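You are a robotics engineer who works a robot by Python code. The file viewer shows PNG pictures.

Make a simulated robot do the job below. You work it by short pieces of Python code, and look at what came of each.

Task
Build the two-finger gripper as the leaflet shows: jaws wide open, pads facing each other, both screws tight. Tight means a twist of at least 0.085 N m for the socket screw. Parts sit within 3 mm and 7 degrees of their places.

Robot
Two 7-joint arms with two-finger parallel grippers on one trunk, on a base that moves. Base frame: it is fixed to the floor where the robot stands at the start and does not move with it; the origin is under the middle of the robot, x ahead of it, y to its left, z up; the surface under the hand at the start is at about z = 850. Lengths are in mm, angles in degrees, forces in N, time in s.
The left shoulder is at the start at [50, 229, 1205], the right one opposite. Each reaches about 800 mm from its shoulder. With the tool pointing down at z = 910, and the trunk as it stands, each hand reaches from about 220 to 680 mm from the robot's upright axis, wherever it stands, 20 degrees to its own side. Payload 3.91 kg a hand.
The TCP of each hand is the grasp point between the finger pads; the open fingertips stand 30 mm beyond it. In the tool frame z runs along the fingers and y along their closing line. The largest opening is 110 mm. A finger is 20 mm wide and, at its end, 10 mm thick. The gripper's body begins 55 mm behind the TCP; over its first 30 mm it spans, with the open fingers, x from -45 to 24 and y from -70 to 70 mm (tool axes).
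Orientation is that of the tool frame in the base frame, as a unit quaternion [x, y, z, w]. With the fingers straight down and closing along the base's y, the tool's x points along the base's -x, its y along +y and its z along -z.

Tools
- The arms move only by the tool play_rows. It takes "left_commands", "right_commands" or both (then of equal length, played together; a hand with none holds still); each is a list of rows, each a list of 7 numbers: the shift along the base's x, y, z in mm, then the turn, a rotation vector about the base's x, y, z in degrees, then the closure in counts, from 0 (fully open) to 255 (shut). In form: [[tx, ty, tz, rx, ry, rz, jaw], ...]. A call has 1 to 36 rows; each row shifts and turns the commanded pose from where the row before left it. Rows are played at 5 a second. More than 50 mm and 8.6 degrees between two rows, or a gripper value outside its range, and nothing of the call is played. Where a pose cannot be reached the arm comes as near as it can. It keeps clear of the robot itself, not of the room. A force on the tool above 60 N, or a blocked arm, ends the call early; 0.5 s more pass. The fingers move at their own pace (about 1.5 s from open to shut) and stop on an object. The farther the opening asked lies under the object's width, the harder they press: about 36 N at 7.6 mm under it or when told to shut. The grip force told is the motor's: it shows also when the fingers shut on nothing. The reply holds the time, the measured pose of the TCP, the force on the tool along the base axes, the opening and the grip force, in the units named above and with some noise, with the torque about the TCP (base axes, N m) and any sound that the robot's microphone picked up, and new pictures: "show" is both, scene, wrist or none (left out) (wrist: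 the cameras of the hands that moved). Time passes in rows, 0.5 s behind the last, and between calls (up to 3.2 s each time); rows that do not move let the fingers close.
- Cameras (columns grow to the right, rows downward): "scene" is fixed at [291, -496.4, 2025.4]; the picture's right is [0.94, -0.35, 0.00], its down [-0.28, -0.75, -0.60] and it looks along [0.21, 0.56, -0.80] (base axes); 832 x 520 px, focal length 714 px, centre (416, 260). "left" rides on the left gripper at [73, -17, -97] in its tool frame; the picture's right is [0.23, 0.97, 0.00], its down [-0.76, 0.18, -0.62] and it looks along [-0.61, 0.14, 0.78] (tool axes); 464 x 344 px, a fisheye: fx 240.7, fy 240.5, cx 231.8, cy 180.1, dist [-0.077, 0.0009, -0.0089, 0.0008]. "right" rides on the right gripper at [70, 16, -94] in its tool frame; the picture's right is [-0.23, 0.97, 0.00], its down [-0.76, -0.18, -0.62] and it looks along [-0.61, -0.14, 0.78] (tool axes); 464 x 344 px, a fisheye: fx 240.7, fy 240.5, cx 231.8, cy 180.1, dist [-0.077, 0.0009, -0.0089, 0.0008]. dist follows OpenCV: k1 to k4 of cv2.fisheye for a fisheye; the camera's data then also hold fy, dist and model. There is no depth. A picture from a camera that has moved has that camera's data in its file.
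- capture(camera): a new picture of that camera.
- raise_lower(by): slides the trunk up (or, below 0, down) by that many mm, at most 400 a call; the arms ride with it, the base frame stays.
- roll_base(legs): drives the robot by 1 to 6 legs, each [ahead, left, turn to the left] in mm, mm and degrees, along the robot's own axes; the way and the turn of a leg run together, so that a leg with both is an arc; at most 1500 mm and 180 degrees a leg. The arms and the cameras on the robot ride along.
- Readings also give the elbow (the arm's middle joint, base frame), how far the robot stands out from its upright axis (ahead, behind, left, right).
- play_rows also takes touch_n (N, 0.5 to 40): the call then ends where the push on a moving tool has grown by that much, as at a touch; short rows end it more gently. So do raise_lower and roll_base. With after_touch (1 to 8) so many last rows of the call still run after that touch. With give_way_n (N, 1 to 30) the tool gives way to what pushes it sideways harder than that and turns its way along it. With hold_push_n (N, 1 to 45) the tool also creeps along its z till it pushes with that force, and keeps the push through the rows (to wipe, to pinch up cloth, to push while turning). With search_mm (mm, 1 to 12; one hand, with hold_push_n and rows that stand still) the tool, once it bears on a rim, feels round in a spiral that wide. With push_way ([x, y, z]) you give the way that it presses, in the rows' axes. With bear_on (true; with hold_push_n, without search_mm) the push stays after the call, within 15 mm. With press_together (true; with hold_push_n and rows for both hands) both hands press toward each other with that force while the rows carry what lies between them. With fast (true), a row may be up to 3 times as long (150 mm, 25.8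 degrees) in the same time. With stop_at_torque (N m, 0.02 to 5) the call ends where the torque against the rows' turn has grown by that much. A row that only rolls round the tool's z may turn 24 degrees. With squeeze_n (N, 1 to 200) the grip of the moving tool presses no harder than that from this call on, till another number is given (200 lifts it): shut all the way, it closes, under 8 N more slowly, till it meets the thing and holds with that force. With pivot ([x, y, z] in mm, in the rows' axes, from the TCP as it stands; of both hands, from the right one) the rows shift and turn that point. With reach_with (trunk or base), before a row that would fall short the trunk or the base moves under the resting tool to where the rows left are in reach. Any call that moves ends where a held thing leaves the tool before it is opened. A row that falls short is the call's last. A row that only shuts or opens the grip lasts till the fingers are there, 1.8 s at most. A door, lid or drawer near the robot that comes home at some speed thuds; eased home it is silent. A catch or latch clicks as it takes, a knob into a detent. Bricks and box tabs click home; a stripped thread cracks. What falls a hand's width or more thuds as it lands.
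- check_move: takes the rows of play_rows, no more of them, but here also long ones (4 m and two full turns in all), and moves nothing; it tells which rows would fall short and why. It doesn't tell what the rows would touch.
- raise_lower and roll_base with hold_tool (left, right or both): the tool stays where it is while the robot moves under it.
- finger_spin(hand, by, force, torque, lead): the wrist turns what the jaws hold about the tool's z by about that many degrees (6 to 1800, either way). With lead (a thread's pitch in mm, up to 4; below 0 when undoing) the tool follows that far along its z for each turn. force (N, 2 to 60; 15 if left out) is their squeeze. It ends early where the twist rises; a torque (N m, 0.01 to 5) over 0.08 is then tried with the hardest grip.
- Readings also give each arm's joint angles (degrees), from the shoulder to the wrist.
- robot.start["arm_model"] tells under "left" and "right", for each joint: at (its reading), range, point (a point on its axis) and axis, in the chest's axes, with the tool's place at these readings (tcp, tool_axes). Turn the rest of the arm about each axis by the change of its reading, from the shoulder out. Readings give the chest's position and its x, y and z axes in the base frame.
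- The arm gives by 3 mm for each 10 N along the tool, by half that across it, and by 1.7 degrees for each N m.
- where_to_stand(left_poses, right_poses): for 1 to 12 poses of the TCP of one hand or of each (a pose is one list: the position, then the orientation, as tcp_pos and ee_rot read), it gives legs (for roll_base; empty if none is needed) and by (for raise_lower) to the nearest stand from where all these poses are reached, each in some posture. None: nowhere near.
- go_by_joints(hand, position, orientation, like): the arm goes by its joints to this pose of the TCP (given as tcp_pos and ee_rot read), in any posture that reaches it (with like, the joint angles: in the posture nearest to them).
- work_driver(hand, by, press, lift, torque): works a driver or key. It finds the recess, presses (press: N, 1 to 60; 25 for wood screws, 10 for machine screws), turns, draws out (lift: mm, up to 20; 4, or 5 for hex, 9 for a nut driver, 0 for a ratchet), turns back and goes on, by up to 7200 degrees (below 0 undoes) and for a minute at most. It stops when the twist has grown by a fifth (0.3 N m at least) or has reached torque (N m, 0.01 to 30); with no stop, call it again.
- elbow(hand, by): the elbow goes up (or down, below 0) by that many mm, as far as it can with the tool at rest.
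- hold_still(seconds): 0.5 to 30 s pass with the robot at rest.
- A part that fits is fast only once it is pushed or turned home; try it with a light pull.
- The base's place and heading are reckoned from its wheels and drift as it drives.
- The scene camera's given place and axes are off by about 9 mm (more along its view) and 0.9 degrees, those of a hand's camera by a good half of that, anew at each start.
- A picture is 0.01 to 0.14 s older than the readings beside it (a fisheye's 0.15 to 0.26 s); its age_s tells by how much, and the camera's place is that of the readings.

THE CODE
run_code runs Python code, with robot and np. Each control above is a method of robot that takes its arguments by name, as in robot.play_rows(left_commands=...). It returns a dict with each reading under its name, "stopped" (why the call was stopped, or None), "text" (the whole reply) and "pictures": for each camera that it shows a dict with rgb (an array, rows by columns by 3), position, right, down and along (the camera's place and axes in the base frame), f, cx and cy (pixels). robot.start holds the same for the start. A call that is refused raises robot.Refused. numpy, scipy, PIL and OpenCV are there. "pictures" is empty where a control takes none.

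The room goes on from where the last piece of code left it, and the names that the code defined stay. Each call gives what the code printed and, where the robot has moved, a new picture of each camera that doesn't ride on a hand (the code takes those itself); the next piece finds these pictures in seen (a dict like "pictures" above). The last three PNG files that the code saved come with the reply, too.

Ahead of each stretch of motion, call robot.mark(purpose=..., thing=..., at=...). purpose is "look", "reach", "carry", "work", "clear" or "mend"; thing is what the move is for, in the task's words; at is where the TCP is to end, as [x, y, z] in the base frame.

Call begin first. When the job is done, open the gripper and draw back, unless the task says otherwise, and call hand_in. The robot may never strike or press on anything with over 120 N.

Request:
begin()

```text
The code runs in /workdir/runs/start0.
time_s: 0.0
left_tcp_pos: [336.0, 370.2, 1133.2]
left_ee_rot: [0.0, 1.0, 0.001, 0.001]
left_force: [0.0, -0.4, 0.9]
left_moment: [0.01, 0.01, 0.01]
left_gripper_width: 110.0
left_gripper_force: 0.0
left_joint angles: [-1.4, 112.0, 12.6, 119.8, 114.4, -88.3, 32.1]
left_elbow: [72.2, 513.0, 1324.0]
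right_tcp_pos: [347.2, 60.9, 1182.9]
right_ee_rot: [0.001, 1.0, 0.001, 0.0]
right_force: [0.5, 0.2, 0.1]
right_moment: [-0.03, -0.01, -0.03]
right_gripper_width: 110.0
right_gripper_force: 0.1
right_joint angles: [104.1, 3.3, -73.6, 93.4, -74.4, 105.8, -85.6]
right_elbow: [350.4, -228.2, 1285.1]
trunk travel left (down, up): [-425.0, 78.0]
robot x, y, heading: [1.3, -0.9, -0.0]
stands out: [411.0, 295.0, 587.0, 295.0]
chest position: [0.1, 0.5, 1205.0]
chest axes: [[1.0, 0.0, 0.0], [0.0, 1.0, 0.0], [0.0, 0.0, 1.0]]
at 0 s; pictures: scene
```

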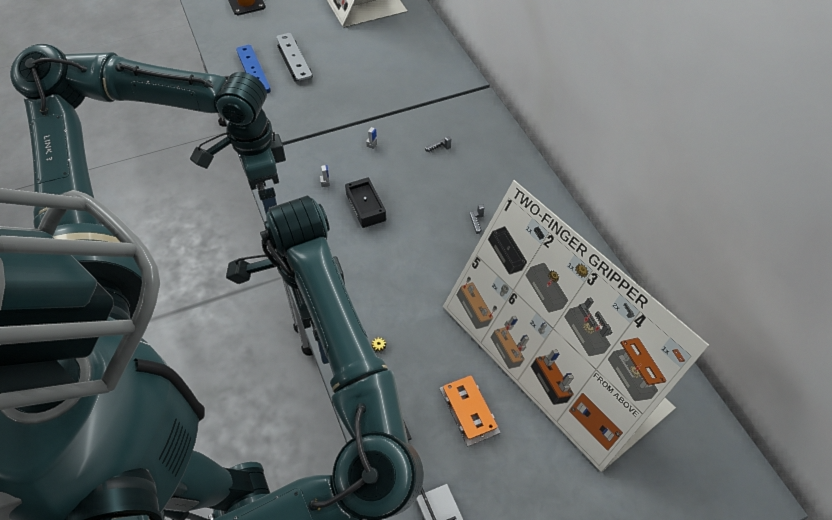

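```python
from PIL import Image
import cv2, json
print(robot.start.keys())
print(json.dumps(robot.start['arm_model'],default=str)[:3000])
P={}
for c in ['scene','left','right']:
    r=robot.capture(camera=c)
    P[c]=r['pictures'][c]
    print({k:v for k,v in P[c].items() if k!='rgb'})
im=P['scene']['rgb']
def crop(im,box,s,name):
    x0,y0,x1,y1=box
    Image.fromarray(im[y0:y1,x0:x1]).resize((int((x1-x0)*s),int((y1-y0)*s)),Image.LANCZOS).save(name)
crop(im,(430,170,720,480),4,'leaf.png')
crop(P['left']['rgb'],(0,0,464,344),2.5,'l.png')
crop(P['right']['rgb'],(0,0,464,344),2.5,'r.png')
```

```text
dict_keys(['stopped', 'text', 'time_s', 'left_tcp_pos', 'left_ee_rot', 'left_force', 'left_moment', 'left_gripper_width', 'left_gripper_force', 'left_joint angles', 'left_elbow', 'right_tcp_pos', 'right_ee_rot', 'right_force', 'right_moment', 'right_gripper_width', 'right_gripper_force', 'right_joint angles', 'right_elbow', 'trunk travel left (down, up)', 'robot x, y, heading', 'stands out', 'chest position', 'chest axes', 'pictures', 'arm_model'])
{"left": {"at": [-1.41, 111.96, 12.65, 119.77, 114.43, -88.26, 32.13], "range": [[-66.0, 170.0], [-23.0, 147.0], [-147.0, 147.0], [2.0, 144.0], [-164.0, 164.0], [-115.0, 115.0], [-172.0, 172.0]], "point": [[50.0, 164.6, 0.0], [50.0, 229.0, 0.0], [50.9, 315.3, 34.8], [72.5, 514.9, 119.4], [163.6, 479.1, 124.8], [336.3, 370.7, 118.7], [336.3, 370.7, 63.7]], "axis": [[0.0, -1.0, 0.0], [0.9997, 0.0, -0.0246], [-0.0092, -0.9275, -0.3738], [0.1966, 0.3648, -0.9101], [-0.8465, 0.5315, 0.0302], [-0.5318, -0.8469, 0.0001], [-0.0001, 0.0001, 1.0]], "slides": [false, false, false, false, false, false, false], "tcp": [336.3, 370.7, -71.3], "tool_axes": [[-1.0, -0.0001, -0.0001], [-0.0001, 1.0, -0.0001], [0.0001, -0.0001, -1.0]]}, "right": {"at":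 [104.08, 3.26, -73.57, 93.39, -74.36, 105.82, -85.63], "range": [[-66.0, 170.0], [-23.0, 147.0], [-147.0, 147.0], [2.0, 144.0], [-164.0, 164.0], [-115.0, 115.0], [-172.0, 172.0]], "point": [[50.0, -164.6, 0.0], [50.0, -229.0, 0.0], [140.1, -234.3, 22.6], [349.9, -227.5, 81.0], [362.2, -135.4, 112.4], [347.3, 60.3, 168.1], [347.3, 60.3, 113.1]], "axis": [[0.0, -1.0, 0.0], [0.2432, 0.0, -0.97], [0.9684, -0.0568, 0.2428], [-0.2489, -0.2824, 0.9264], [-0.0732, 0.9593, 0.2728], [-0.9971, -0.076, 0.0], [0.0, 0.0002, -1.0]], "slides": [false, false, false, false, false, false, false], "tcp": [347.3, 60.4, -21.9], "tool_axes": [[-1.0, 0.0002, 0.0], [0.0002, 1.0, 0.0002], [0.0, 0.0002, -1.0]]}}
{'position': array([ 291. , -496.4, 2025.4]), 'right': array([ 0.9373, -0.3484,  0.    ]), 'down': array([-0.2799, -0.753 , -0.5955]), 'along': array([ 0.2075,  0.5582, -0.8033]), 'f': 714.3, 'cx': 416.0, 'cy': 260.0, 'age_s': 0.047}
{'position': array([ 262.1,  352.9, 1232.1]), 'right': array([-2.260e-01,  9.741e-01,  9.000e-04]), 'down': array([0.7623, 0.1763, 0.6228]), 'along': array([ 0.6065,  0.1414, -0.7823]), 'f': 240.7, 'cx': 231.8, 'cy': 180.1, 'fy': 240.5, 'dist': array([-0.077 ,  0.0009, -0.0089,  0.0008]), 'model': 'fisheye', 'age_s': 0.172}
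{'position': array([ 276.6,   77.3, 1276.1]), 'right': array([ 0.2259,  0.9741, -0.0019]), 'down': array([ 0.7633, -0.1757,  0.6217]), 'along': array([ 0.6053, -0.1419, -0.7833]), 'f': 240.7, 'cx': 231.8, 'cy': 180.1, 'fy': 240.5, 'dist': array([-0.077 ,  0.0009, -0.0089,  0.0008]), 'model': 'fisheye', 'age_s': 0.186}
at 0 s; pictures: leaf.png, l.png, r.png
```

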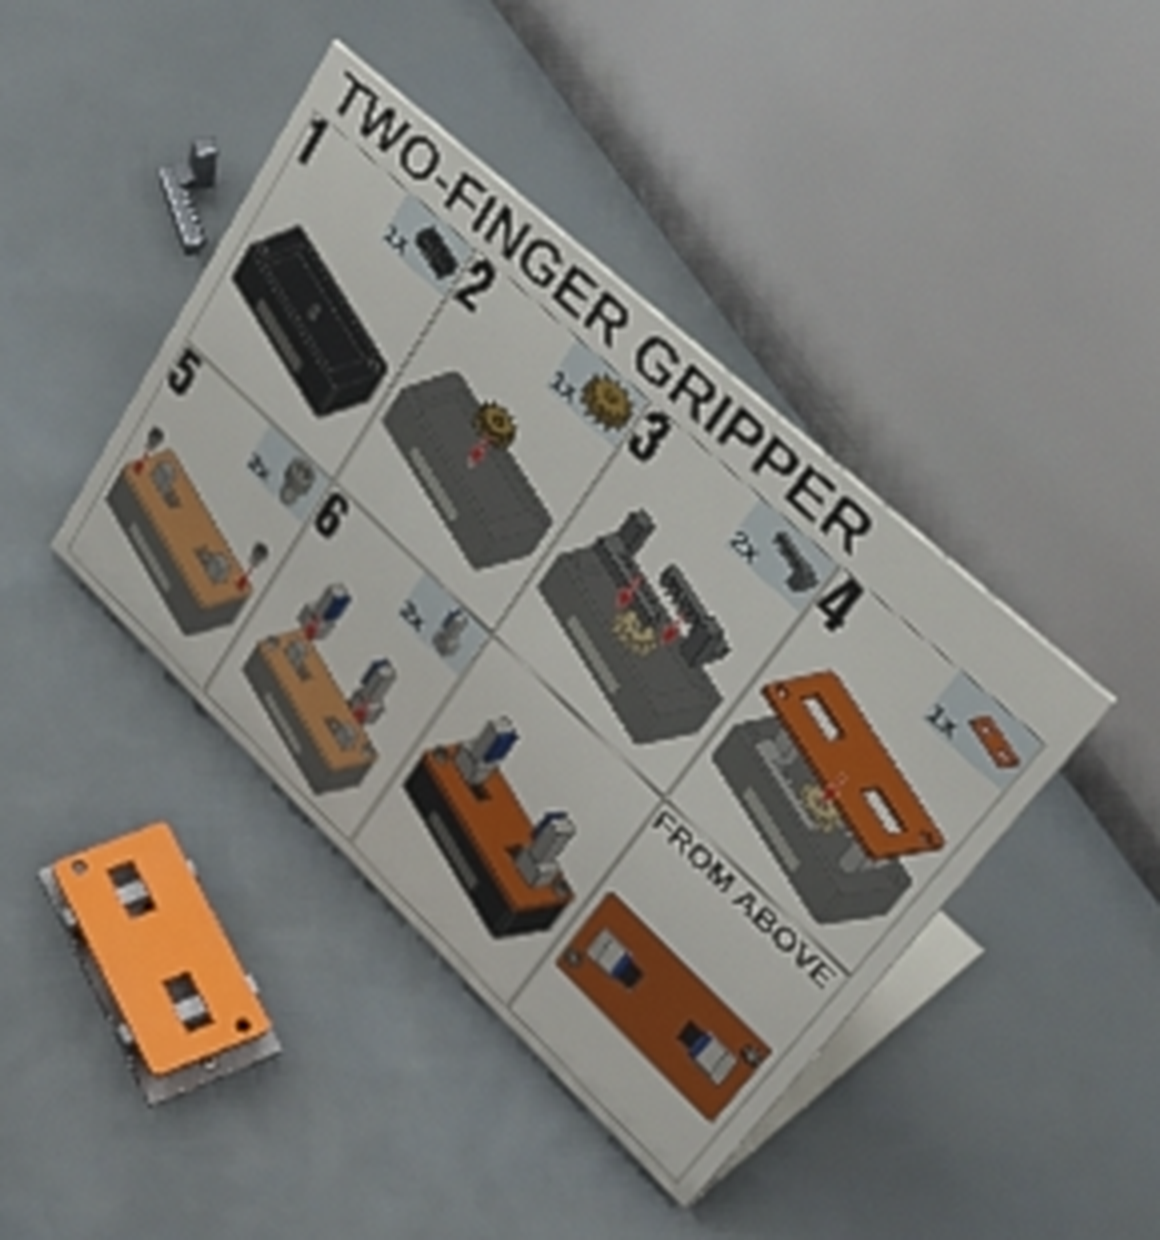

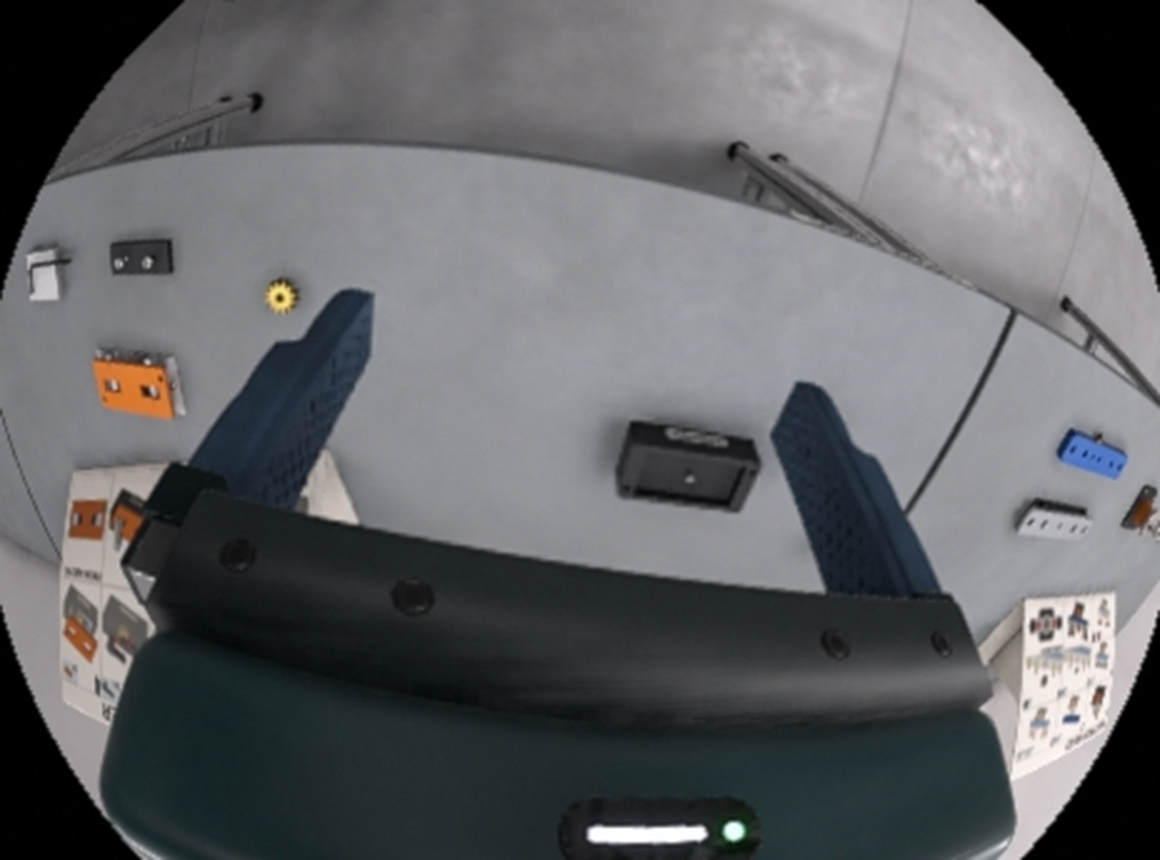

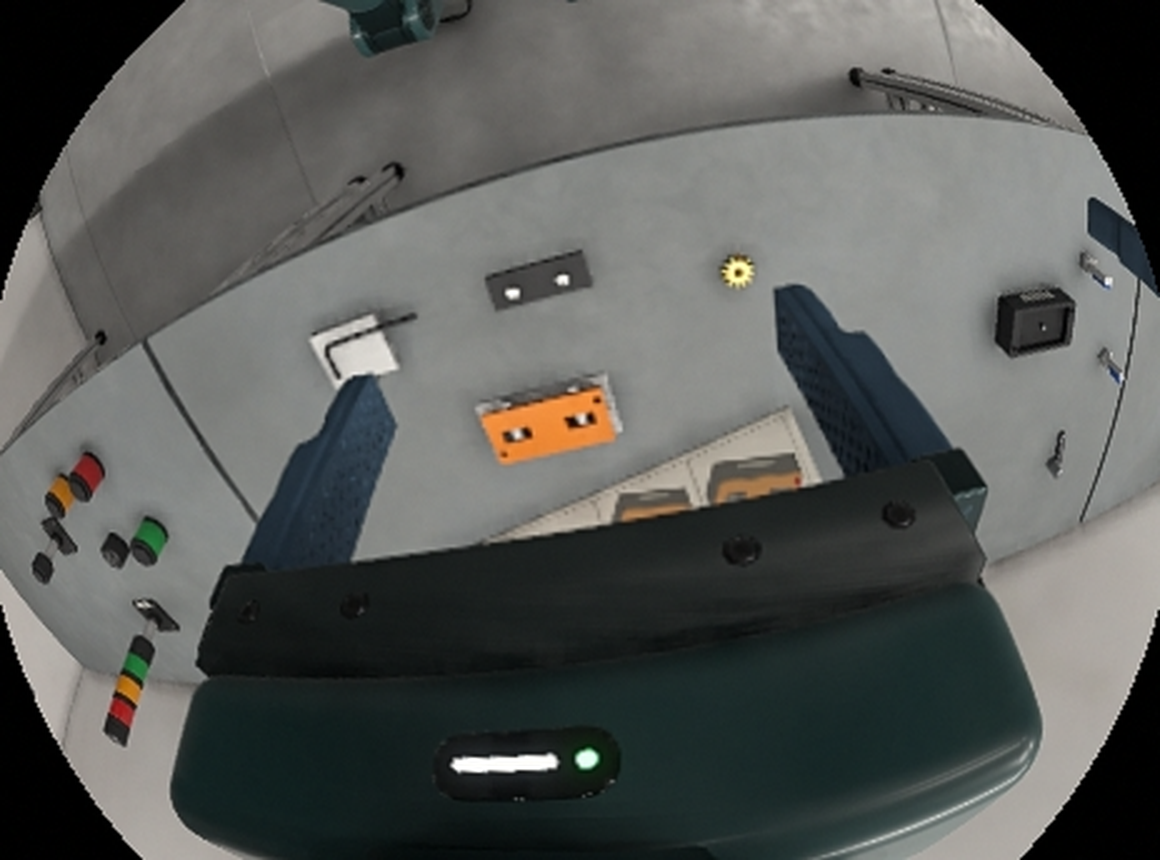

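```python
from scipy.spatial.transform import Rotation as Rot
np.set_printoptions(precision=2,suppress=True,linewidth=160)
def avg(cam,n=8):
    ps=[robot.capture(camera=cam)['pictures'][cam] for _ in range(n)]
    p=dict(ps[-1])
    p['rgb']=np.mean([q['rgb'].astype(float) for q in ps],0)
    for k in ['position','right','down','along']:
        p[k]=np.mean([q[k] for q in ps],0)
    return p
def Rc(p):
    M=np.array([p['right'],p['down'],p['along']],float)
    U,S,Vt=np.linalg.svd(M); return U@Vt
def proj(p,X):
    X=np.asarray(X,float); sh=X.shape[:-1]
    c=(X.reshape(-1,3)-p['position'])@Rc(p).T
    if p.get('model')=='fisheye':
        r=np.hypot(c[:,0],c[:,1]); th=np.arctan2(r,c[:,2]); k=p['dist']
        td=th*(1+k[0]*th**2+k[1]*th**4+k[2]*th**6+k[3]*th**8)
        s=td/np.maximum(r,1e-9)
        uv=np.stack([p['f']*c[:,0]*s+p['cx'],p['fy']*c[:,1]*s+p['cy']],1)
    else:
        uv=np.stack([p['f']*c[:,0]/c[:,2]+p['cx'],p['f']*c[:,1]/c[:,2]+p['cy']],1)
    return uv.reshape(sh+(2,))
def ray(p,u,v):
    if p.get('model')=='fisheye':
        x=(u-p['cx'])/p['f']; y=(v-p['cy'])/p['fy']; td=np.hypot(x,y); th=td;k=p['dist']
        for _ in range(30):
            th=th-(th*(1+k[0]*th**2+k[1]*th**4+k[2]*th**6+k[3]*th**8)-td)/(1+3*k[0]*th**2+5*k[1]*th**4+7*k[2]*th**6+9*k[3]*th**8)
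        d=np.array([x/max(td,1e-9)*np.sin(th),y/max(td,1e-9)*np.sin(th),np.cos(th)])
    else:
        d=np.array([(u-p['cx'])/p['f'],(v-p['cy'])/p['f'],1.]); d/=np.linalg.norm(d)
    return Rc(p).T@d
def hit(p,u,v,z):
    d=ray(p,u,v); return p['position']+d*(z-p['position'][2])/d[2]
def tri(obs):
    A=np.zeros((3,3));b=np.zeros(3)
    for p,u,v in obs:
        d=ray(p,u,v);M=np.eye(3)-np.outer(d,d);A+=M;b+=M@p['position']
    X=np.linalg.solve(A,b)
    return X,[np.linalg.norm(np.cross(X-p['position'],ray(p,u,v))) for p,u,v in obs]
def u8(a,g=1.0): return (255*np.clip(np.asarray(a,float)/255,0,1)**g).astype(np.uint8)
def crop(im,box,s,name=None,g=1.0,grid=0):
    if isinstance(im,dict): im=im['rgb']
    x0,y0,x1,y1=box
    o=cv2.resize(u8(im[y0:y1,x0:x1],g),None,fx=s,fy=s,interpolation=cv2.INTER_CUBIC)
    if grid:
        for x in range((x0//grid+1)*grid,x1,grid):
            X=int((x-x0+.5)*s);cv2.line(o,(X,0),(X,8),(255,255,0),1);cv2.putText(o,str(x),(X-12,22),0,.4,(255,255,0),1)
        for y in range((y0//grid+1)*grid,y1,grid):
            Y=int((y-y0+.5)*s);cv2.line(o,(0,Y),(8,Y),(255,255,0),1);cv2.putText(o,str(y),(10,Y+4),0,.4,(255,255,0),1)
    if name: Image.fromarray(o).save(name)
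    return o
def warp(p,O,ex,ey,W,H,g=1.0):
    # pixel (i col,j row) -> O+i*ex+j*ey
    I,J=np.meshgrid(np.arange(W),np.arange(H))
    X=np.asarray(O,float)+I[...,None]*np.asarray(ex,float)+J[...,None]*np.asarray(ey,float)
    uv=proj(p,X).astype(np.float32)
    return u8(cv2.remap(p['rgb'].astype(np.float32),uv[...,0],uv[...,1],cv2.INTER_CUBIC),g)
def top(p,c,z,half=60,s=8,name=None,g=1.0,grid=10):
    # view from above: x up, y to the left
    hx,hy=(half,half) if np.isscalar(half) else half
    W=int(2*hy*s);H=int(2*hx*s)
    o=warp(p,[c[0]+hx,c[1]+hy,z],[0,-1/s,0],[-1/s,0,0],W,H,g).copy()
    if grid:
        xs=np.arange(np.ceil((c[0]-hx)/grid)*grid,c[0]+hx,grid); ys=np.arange(np.ceil((c[1]-hy)/grid)*grid,c[1]+hy,grid)
        for x in xs:
            Y=int(round((c[0]+hx-x)*s));cv2.putText(o,'%d'%x,(2,Y+4),0,.4,(255,255,0),1)
            for y in ys:
                X=int(round((c[1]+hy-y)*s));cv2.circle(o,(X,Y),1,(255,0,255),-1)
        for y in ys:
            X=int(round((c[1]+hy-y)*s));cv2.putText(o,'%d'%y,(X-12,12),0,.4,(255,255,0),1)
    if name: Image.fromarray(o).save(name)
    return o
S0=avg('scene',16);L0=avg('left',16);R0=avg('right',16)
# leaflet rectification
src=np.float32([[430+337/4,170+40/4],[430+1115/4,170+700/4],[430+690/4,170+1205/4],[430+52/4,170+548/4]])-0.5
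H=cv2.getPerspectiveTransform(src,np.float32([[0,0],[1500,0],[1500,1000],[0,1000]]))
o=cv2.warpPerspective(S0['rgb'].astype(np.float32),H,(1500,1000),flags=cv2.INTER_LANCZOS4)
Image.fromarray(u8(o*1.3,0.8)).save('leaf.png')
crop(S0,(300,110,510,250),7,'a.png',g=0.7,grid=20)
crop(R0,(110,80,320,200),7,'b.png',grid=20)
print(robot.capture(camera='scene').keys())
```

```text
dict_keys(['stopped', 'text', 'taken', 'pictures'])
at 0 s; pictures: leaf.png, a.png, b.png
```

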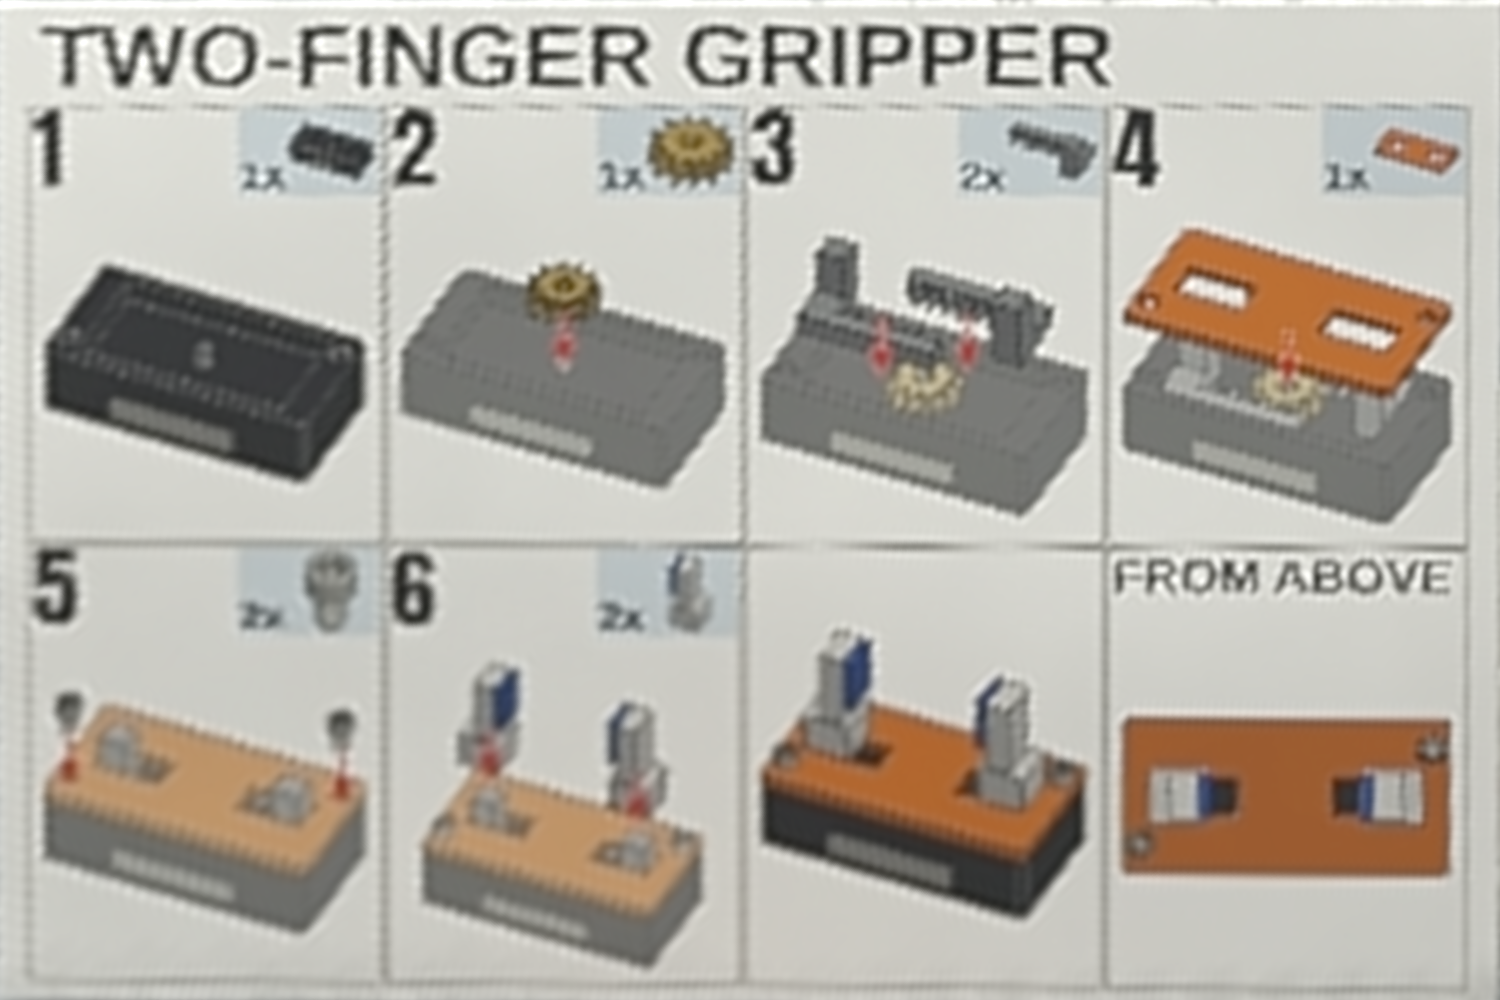

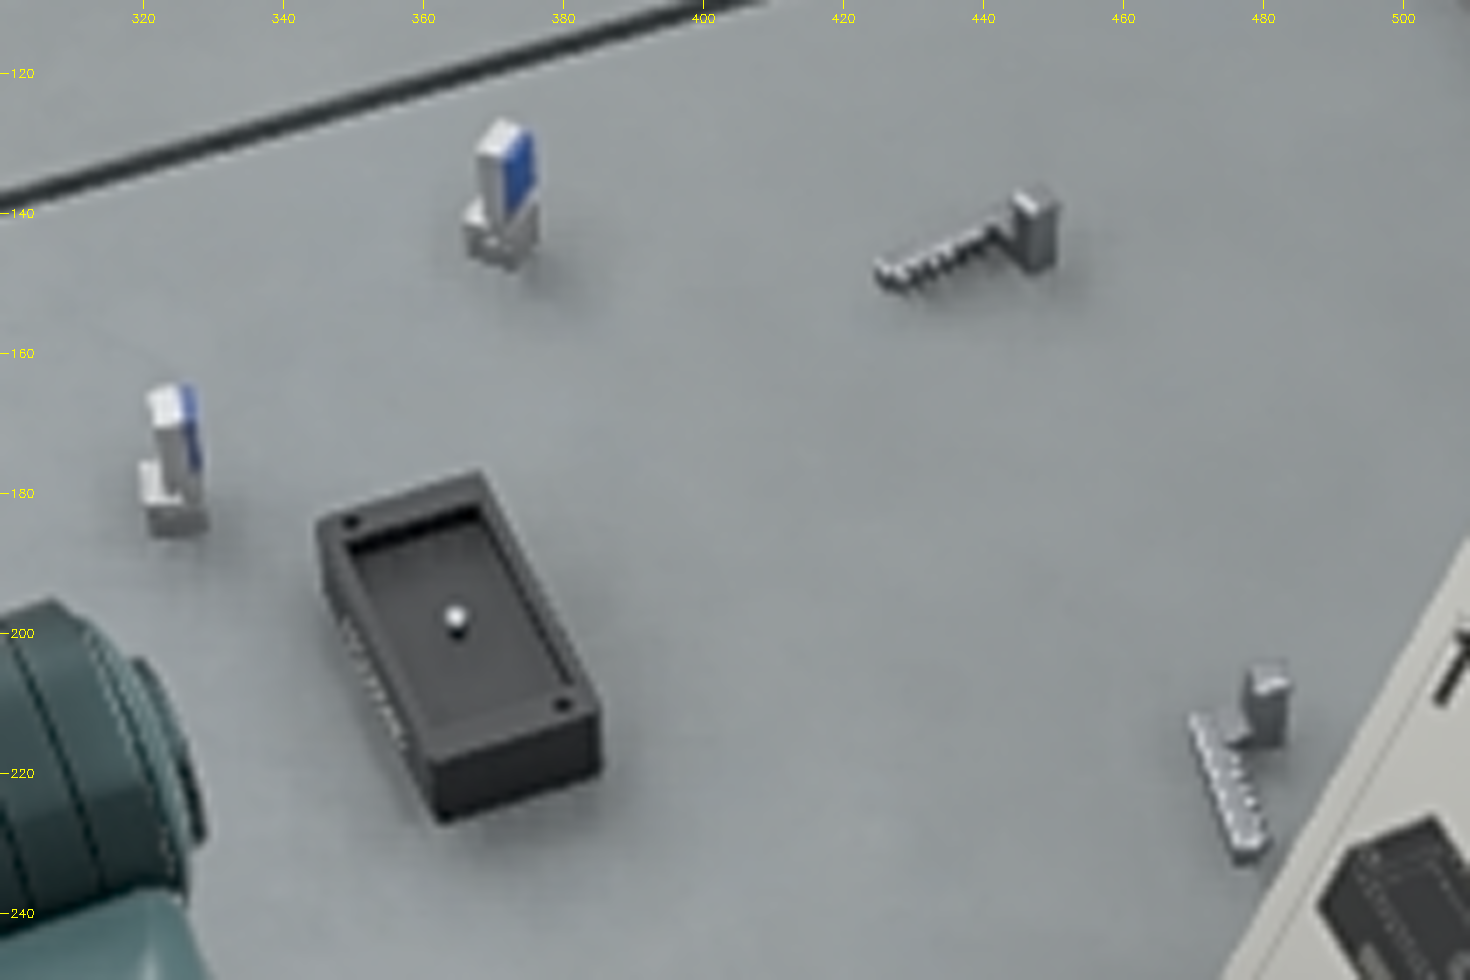

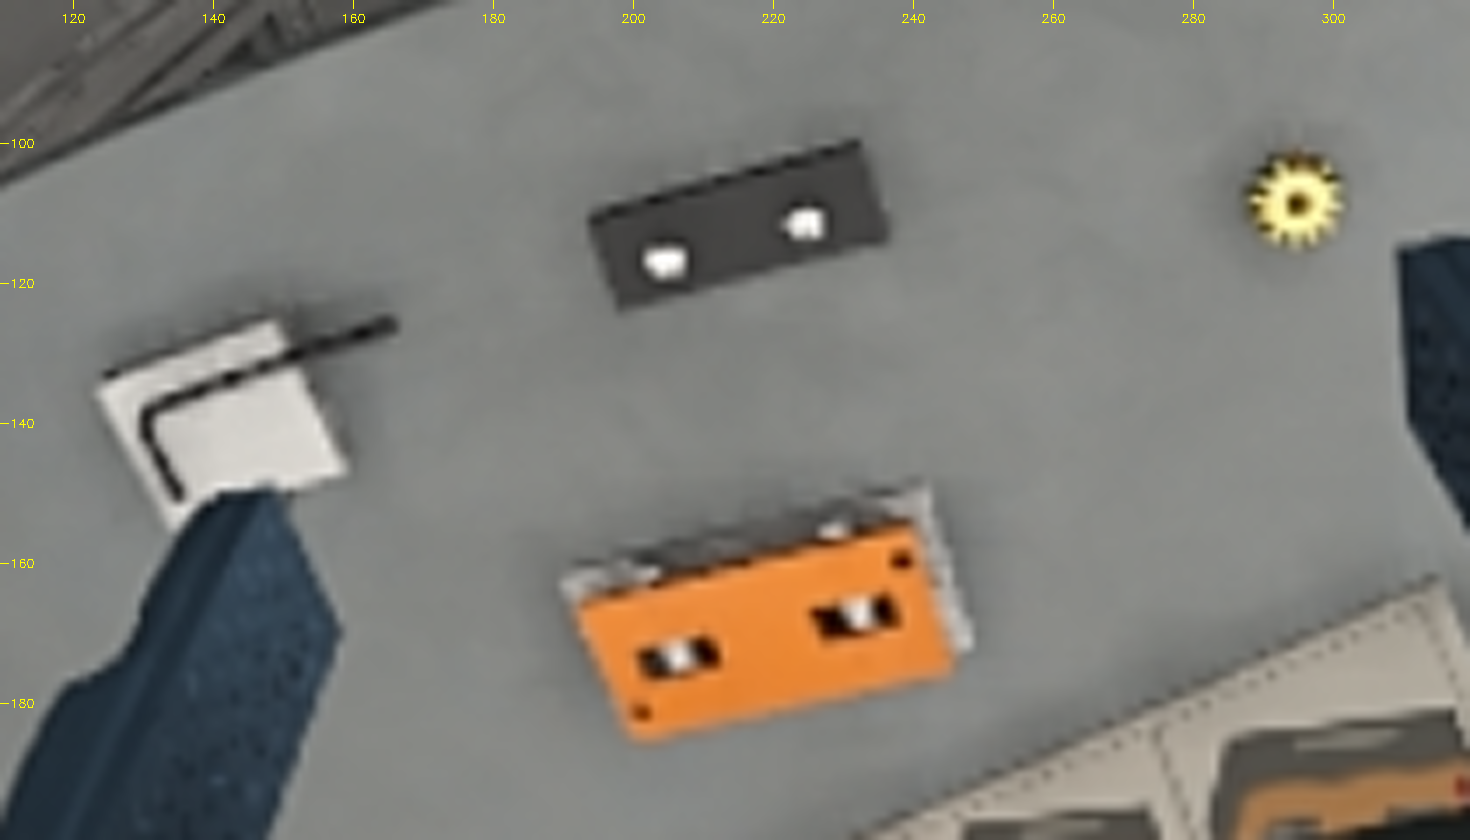

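```python
top(S0,(480,230),850,(250,480),1.6,'a.png',g=0.8,grid=50)
top(L0,(480,230),850,(250,480),1.6,'b.png',g=0.8,grid=50)
top(R0,(480,230),850,(250,480),1.6,'c.png',g=0.8,grid=50)
print('pin',tri([(S0,364.6,197.6),(L0,689/2.5-.3,478/2.5-.3),(R0,1043/2.5-.3,327/2.5-.3)]))
print('gear',tri([(S0,378.5,344),(L0,281/2.5-.3,297/2.5-.3),(R0,294.8,108.5)]))
```

```text
pin (array([551.41, 509.09, 858.04]), [np.float64(5.561022700534259), np.float64(7.956583852746357), np.float64(8.98734617942947)])
gear (array([463.5 , 162.47, 844.72]), [np.float64(3.1085082220535156), np.float64(3.600549800046156), np.float64(2.919520292144383)])
at 0 s; pictures: a.png, b.png, c.png
```

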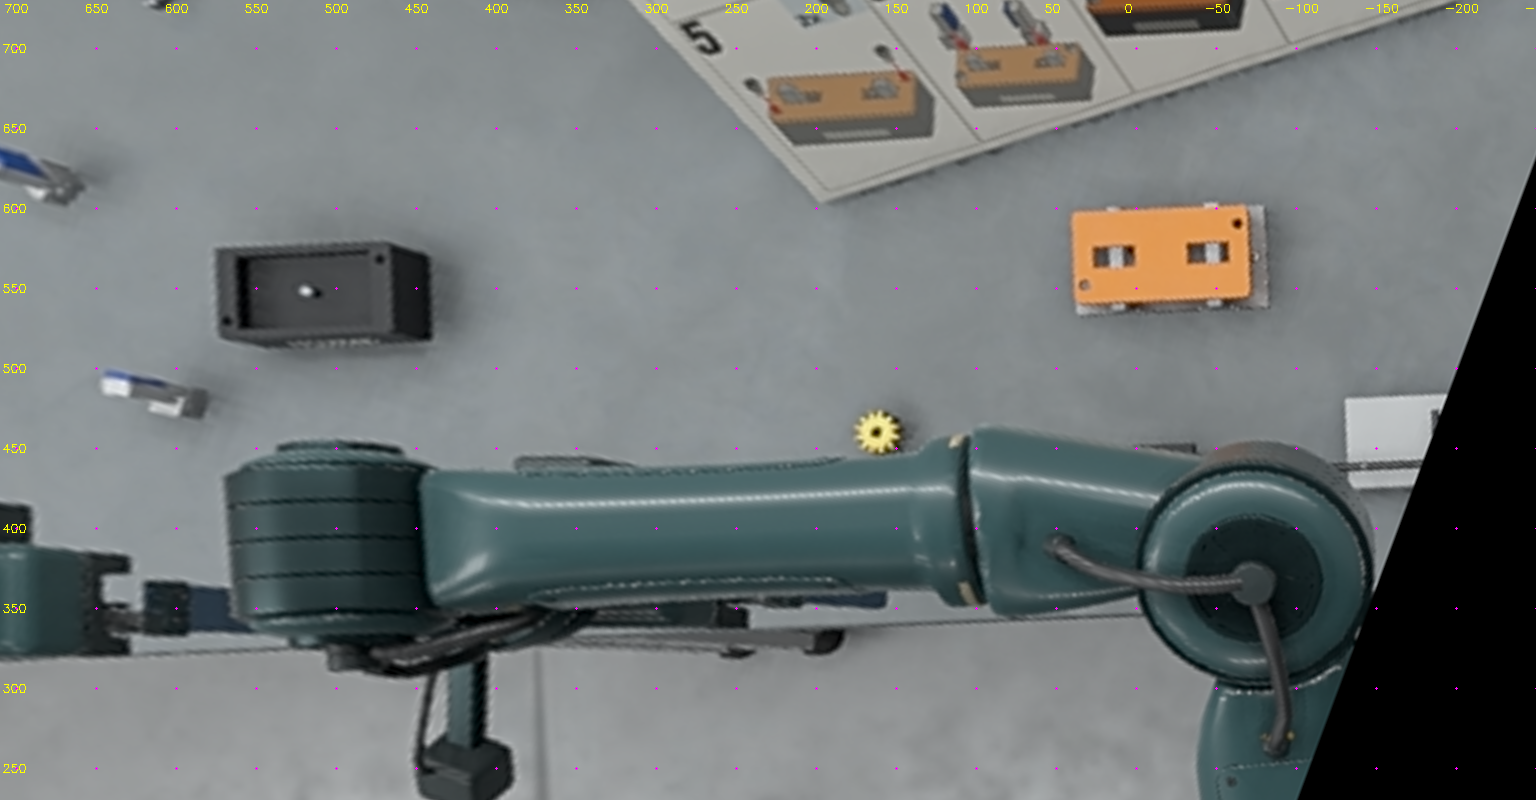

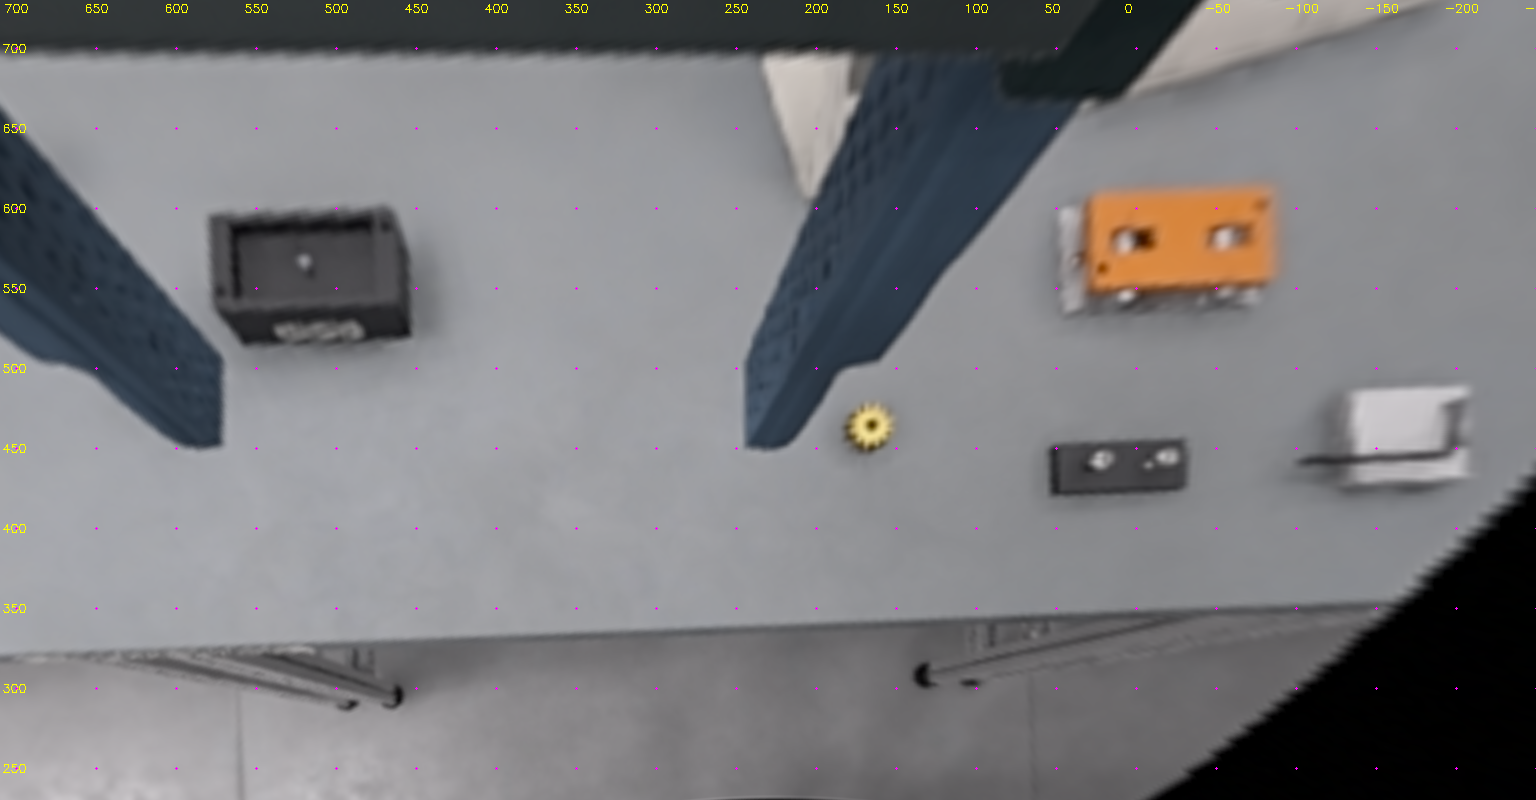

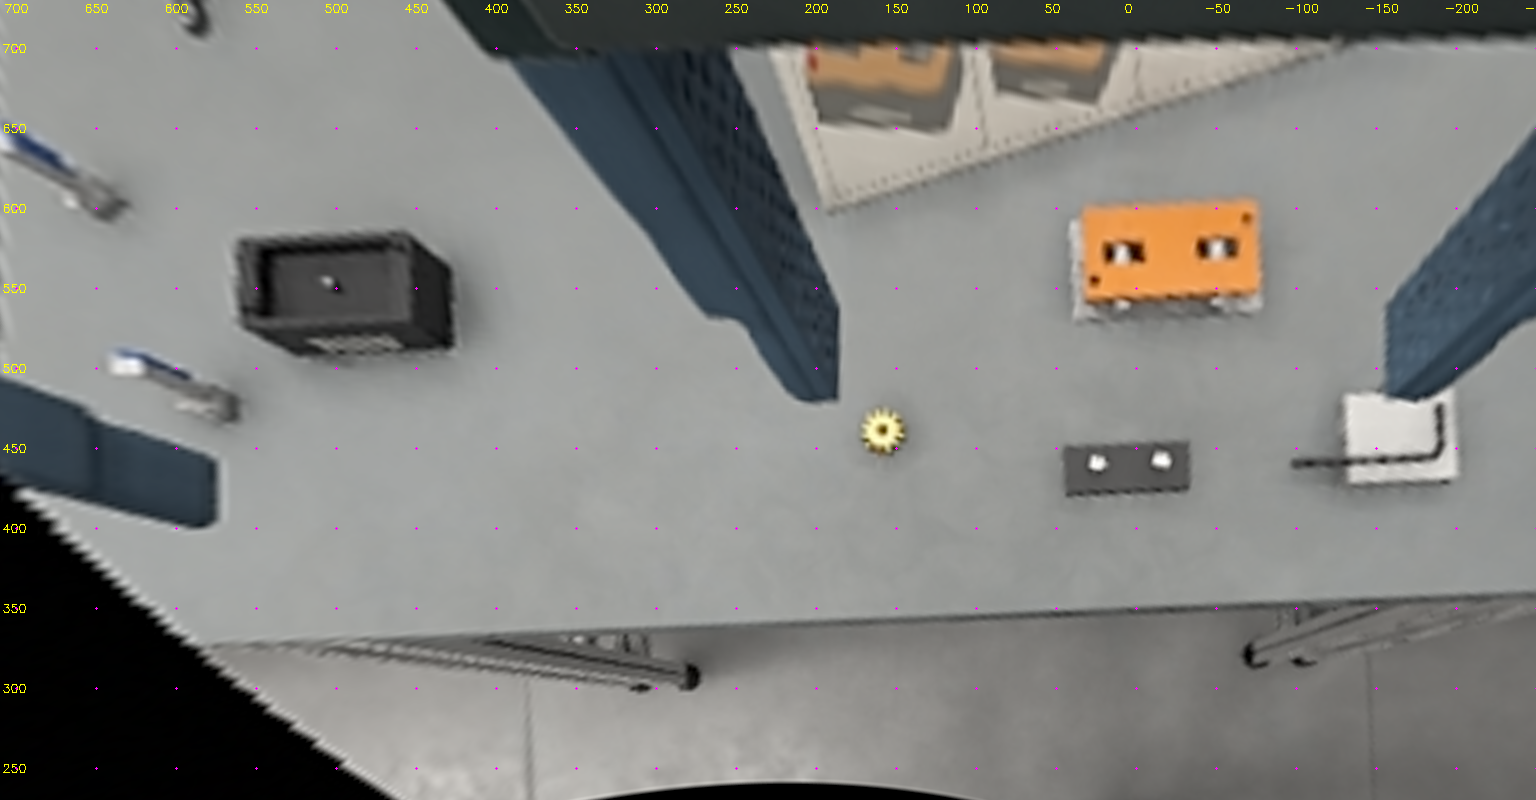

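```python
top(S0,(640,560),850,(220,220),3,'a.png',g=0.8,grid=50)
o=cv2.warpPerspective(S0['rgb'].astype(np.float32),np.diag([2,2,1.])@H,(3000,2000),flags=cv2.INTER_LANCZOS4)
Image.fromarray(u8(o[200:1100,1480:2960]*1.4,0.8)).save('b.png')
Image.fromarray(u8(o[1080:2000,1480:2960]*1.4,0.8)).save('c.png')
```

```text
at 0 s; pictures: a.png, b.png, c.png
```

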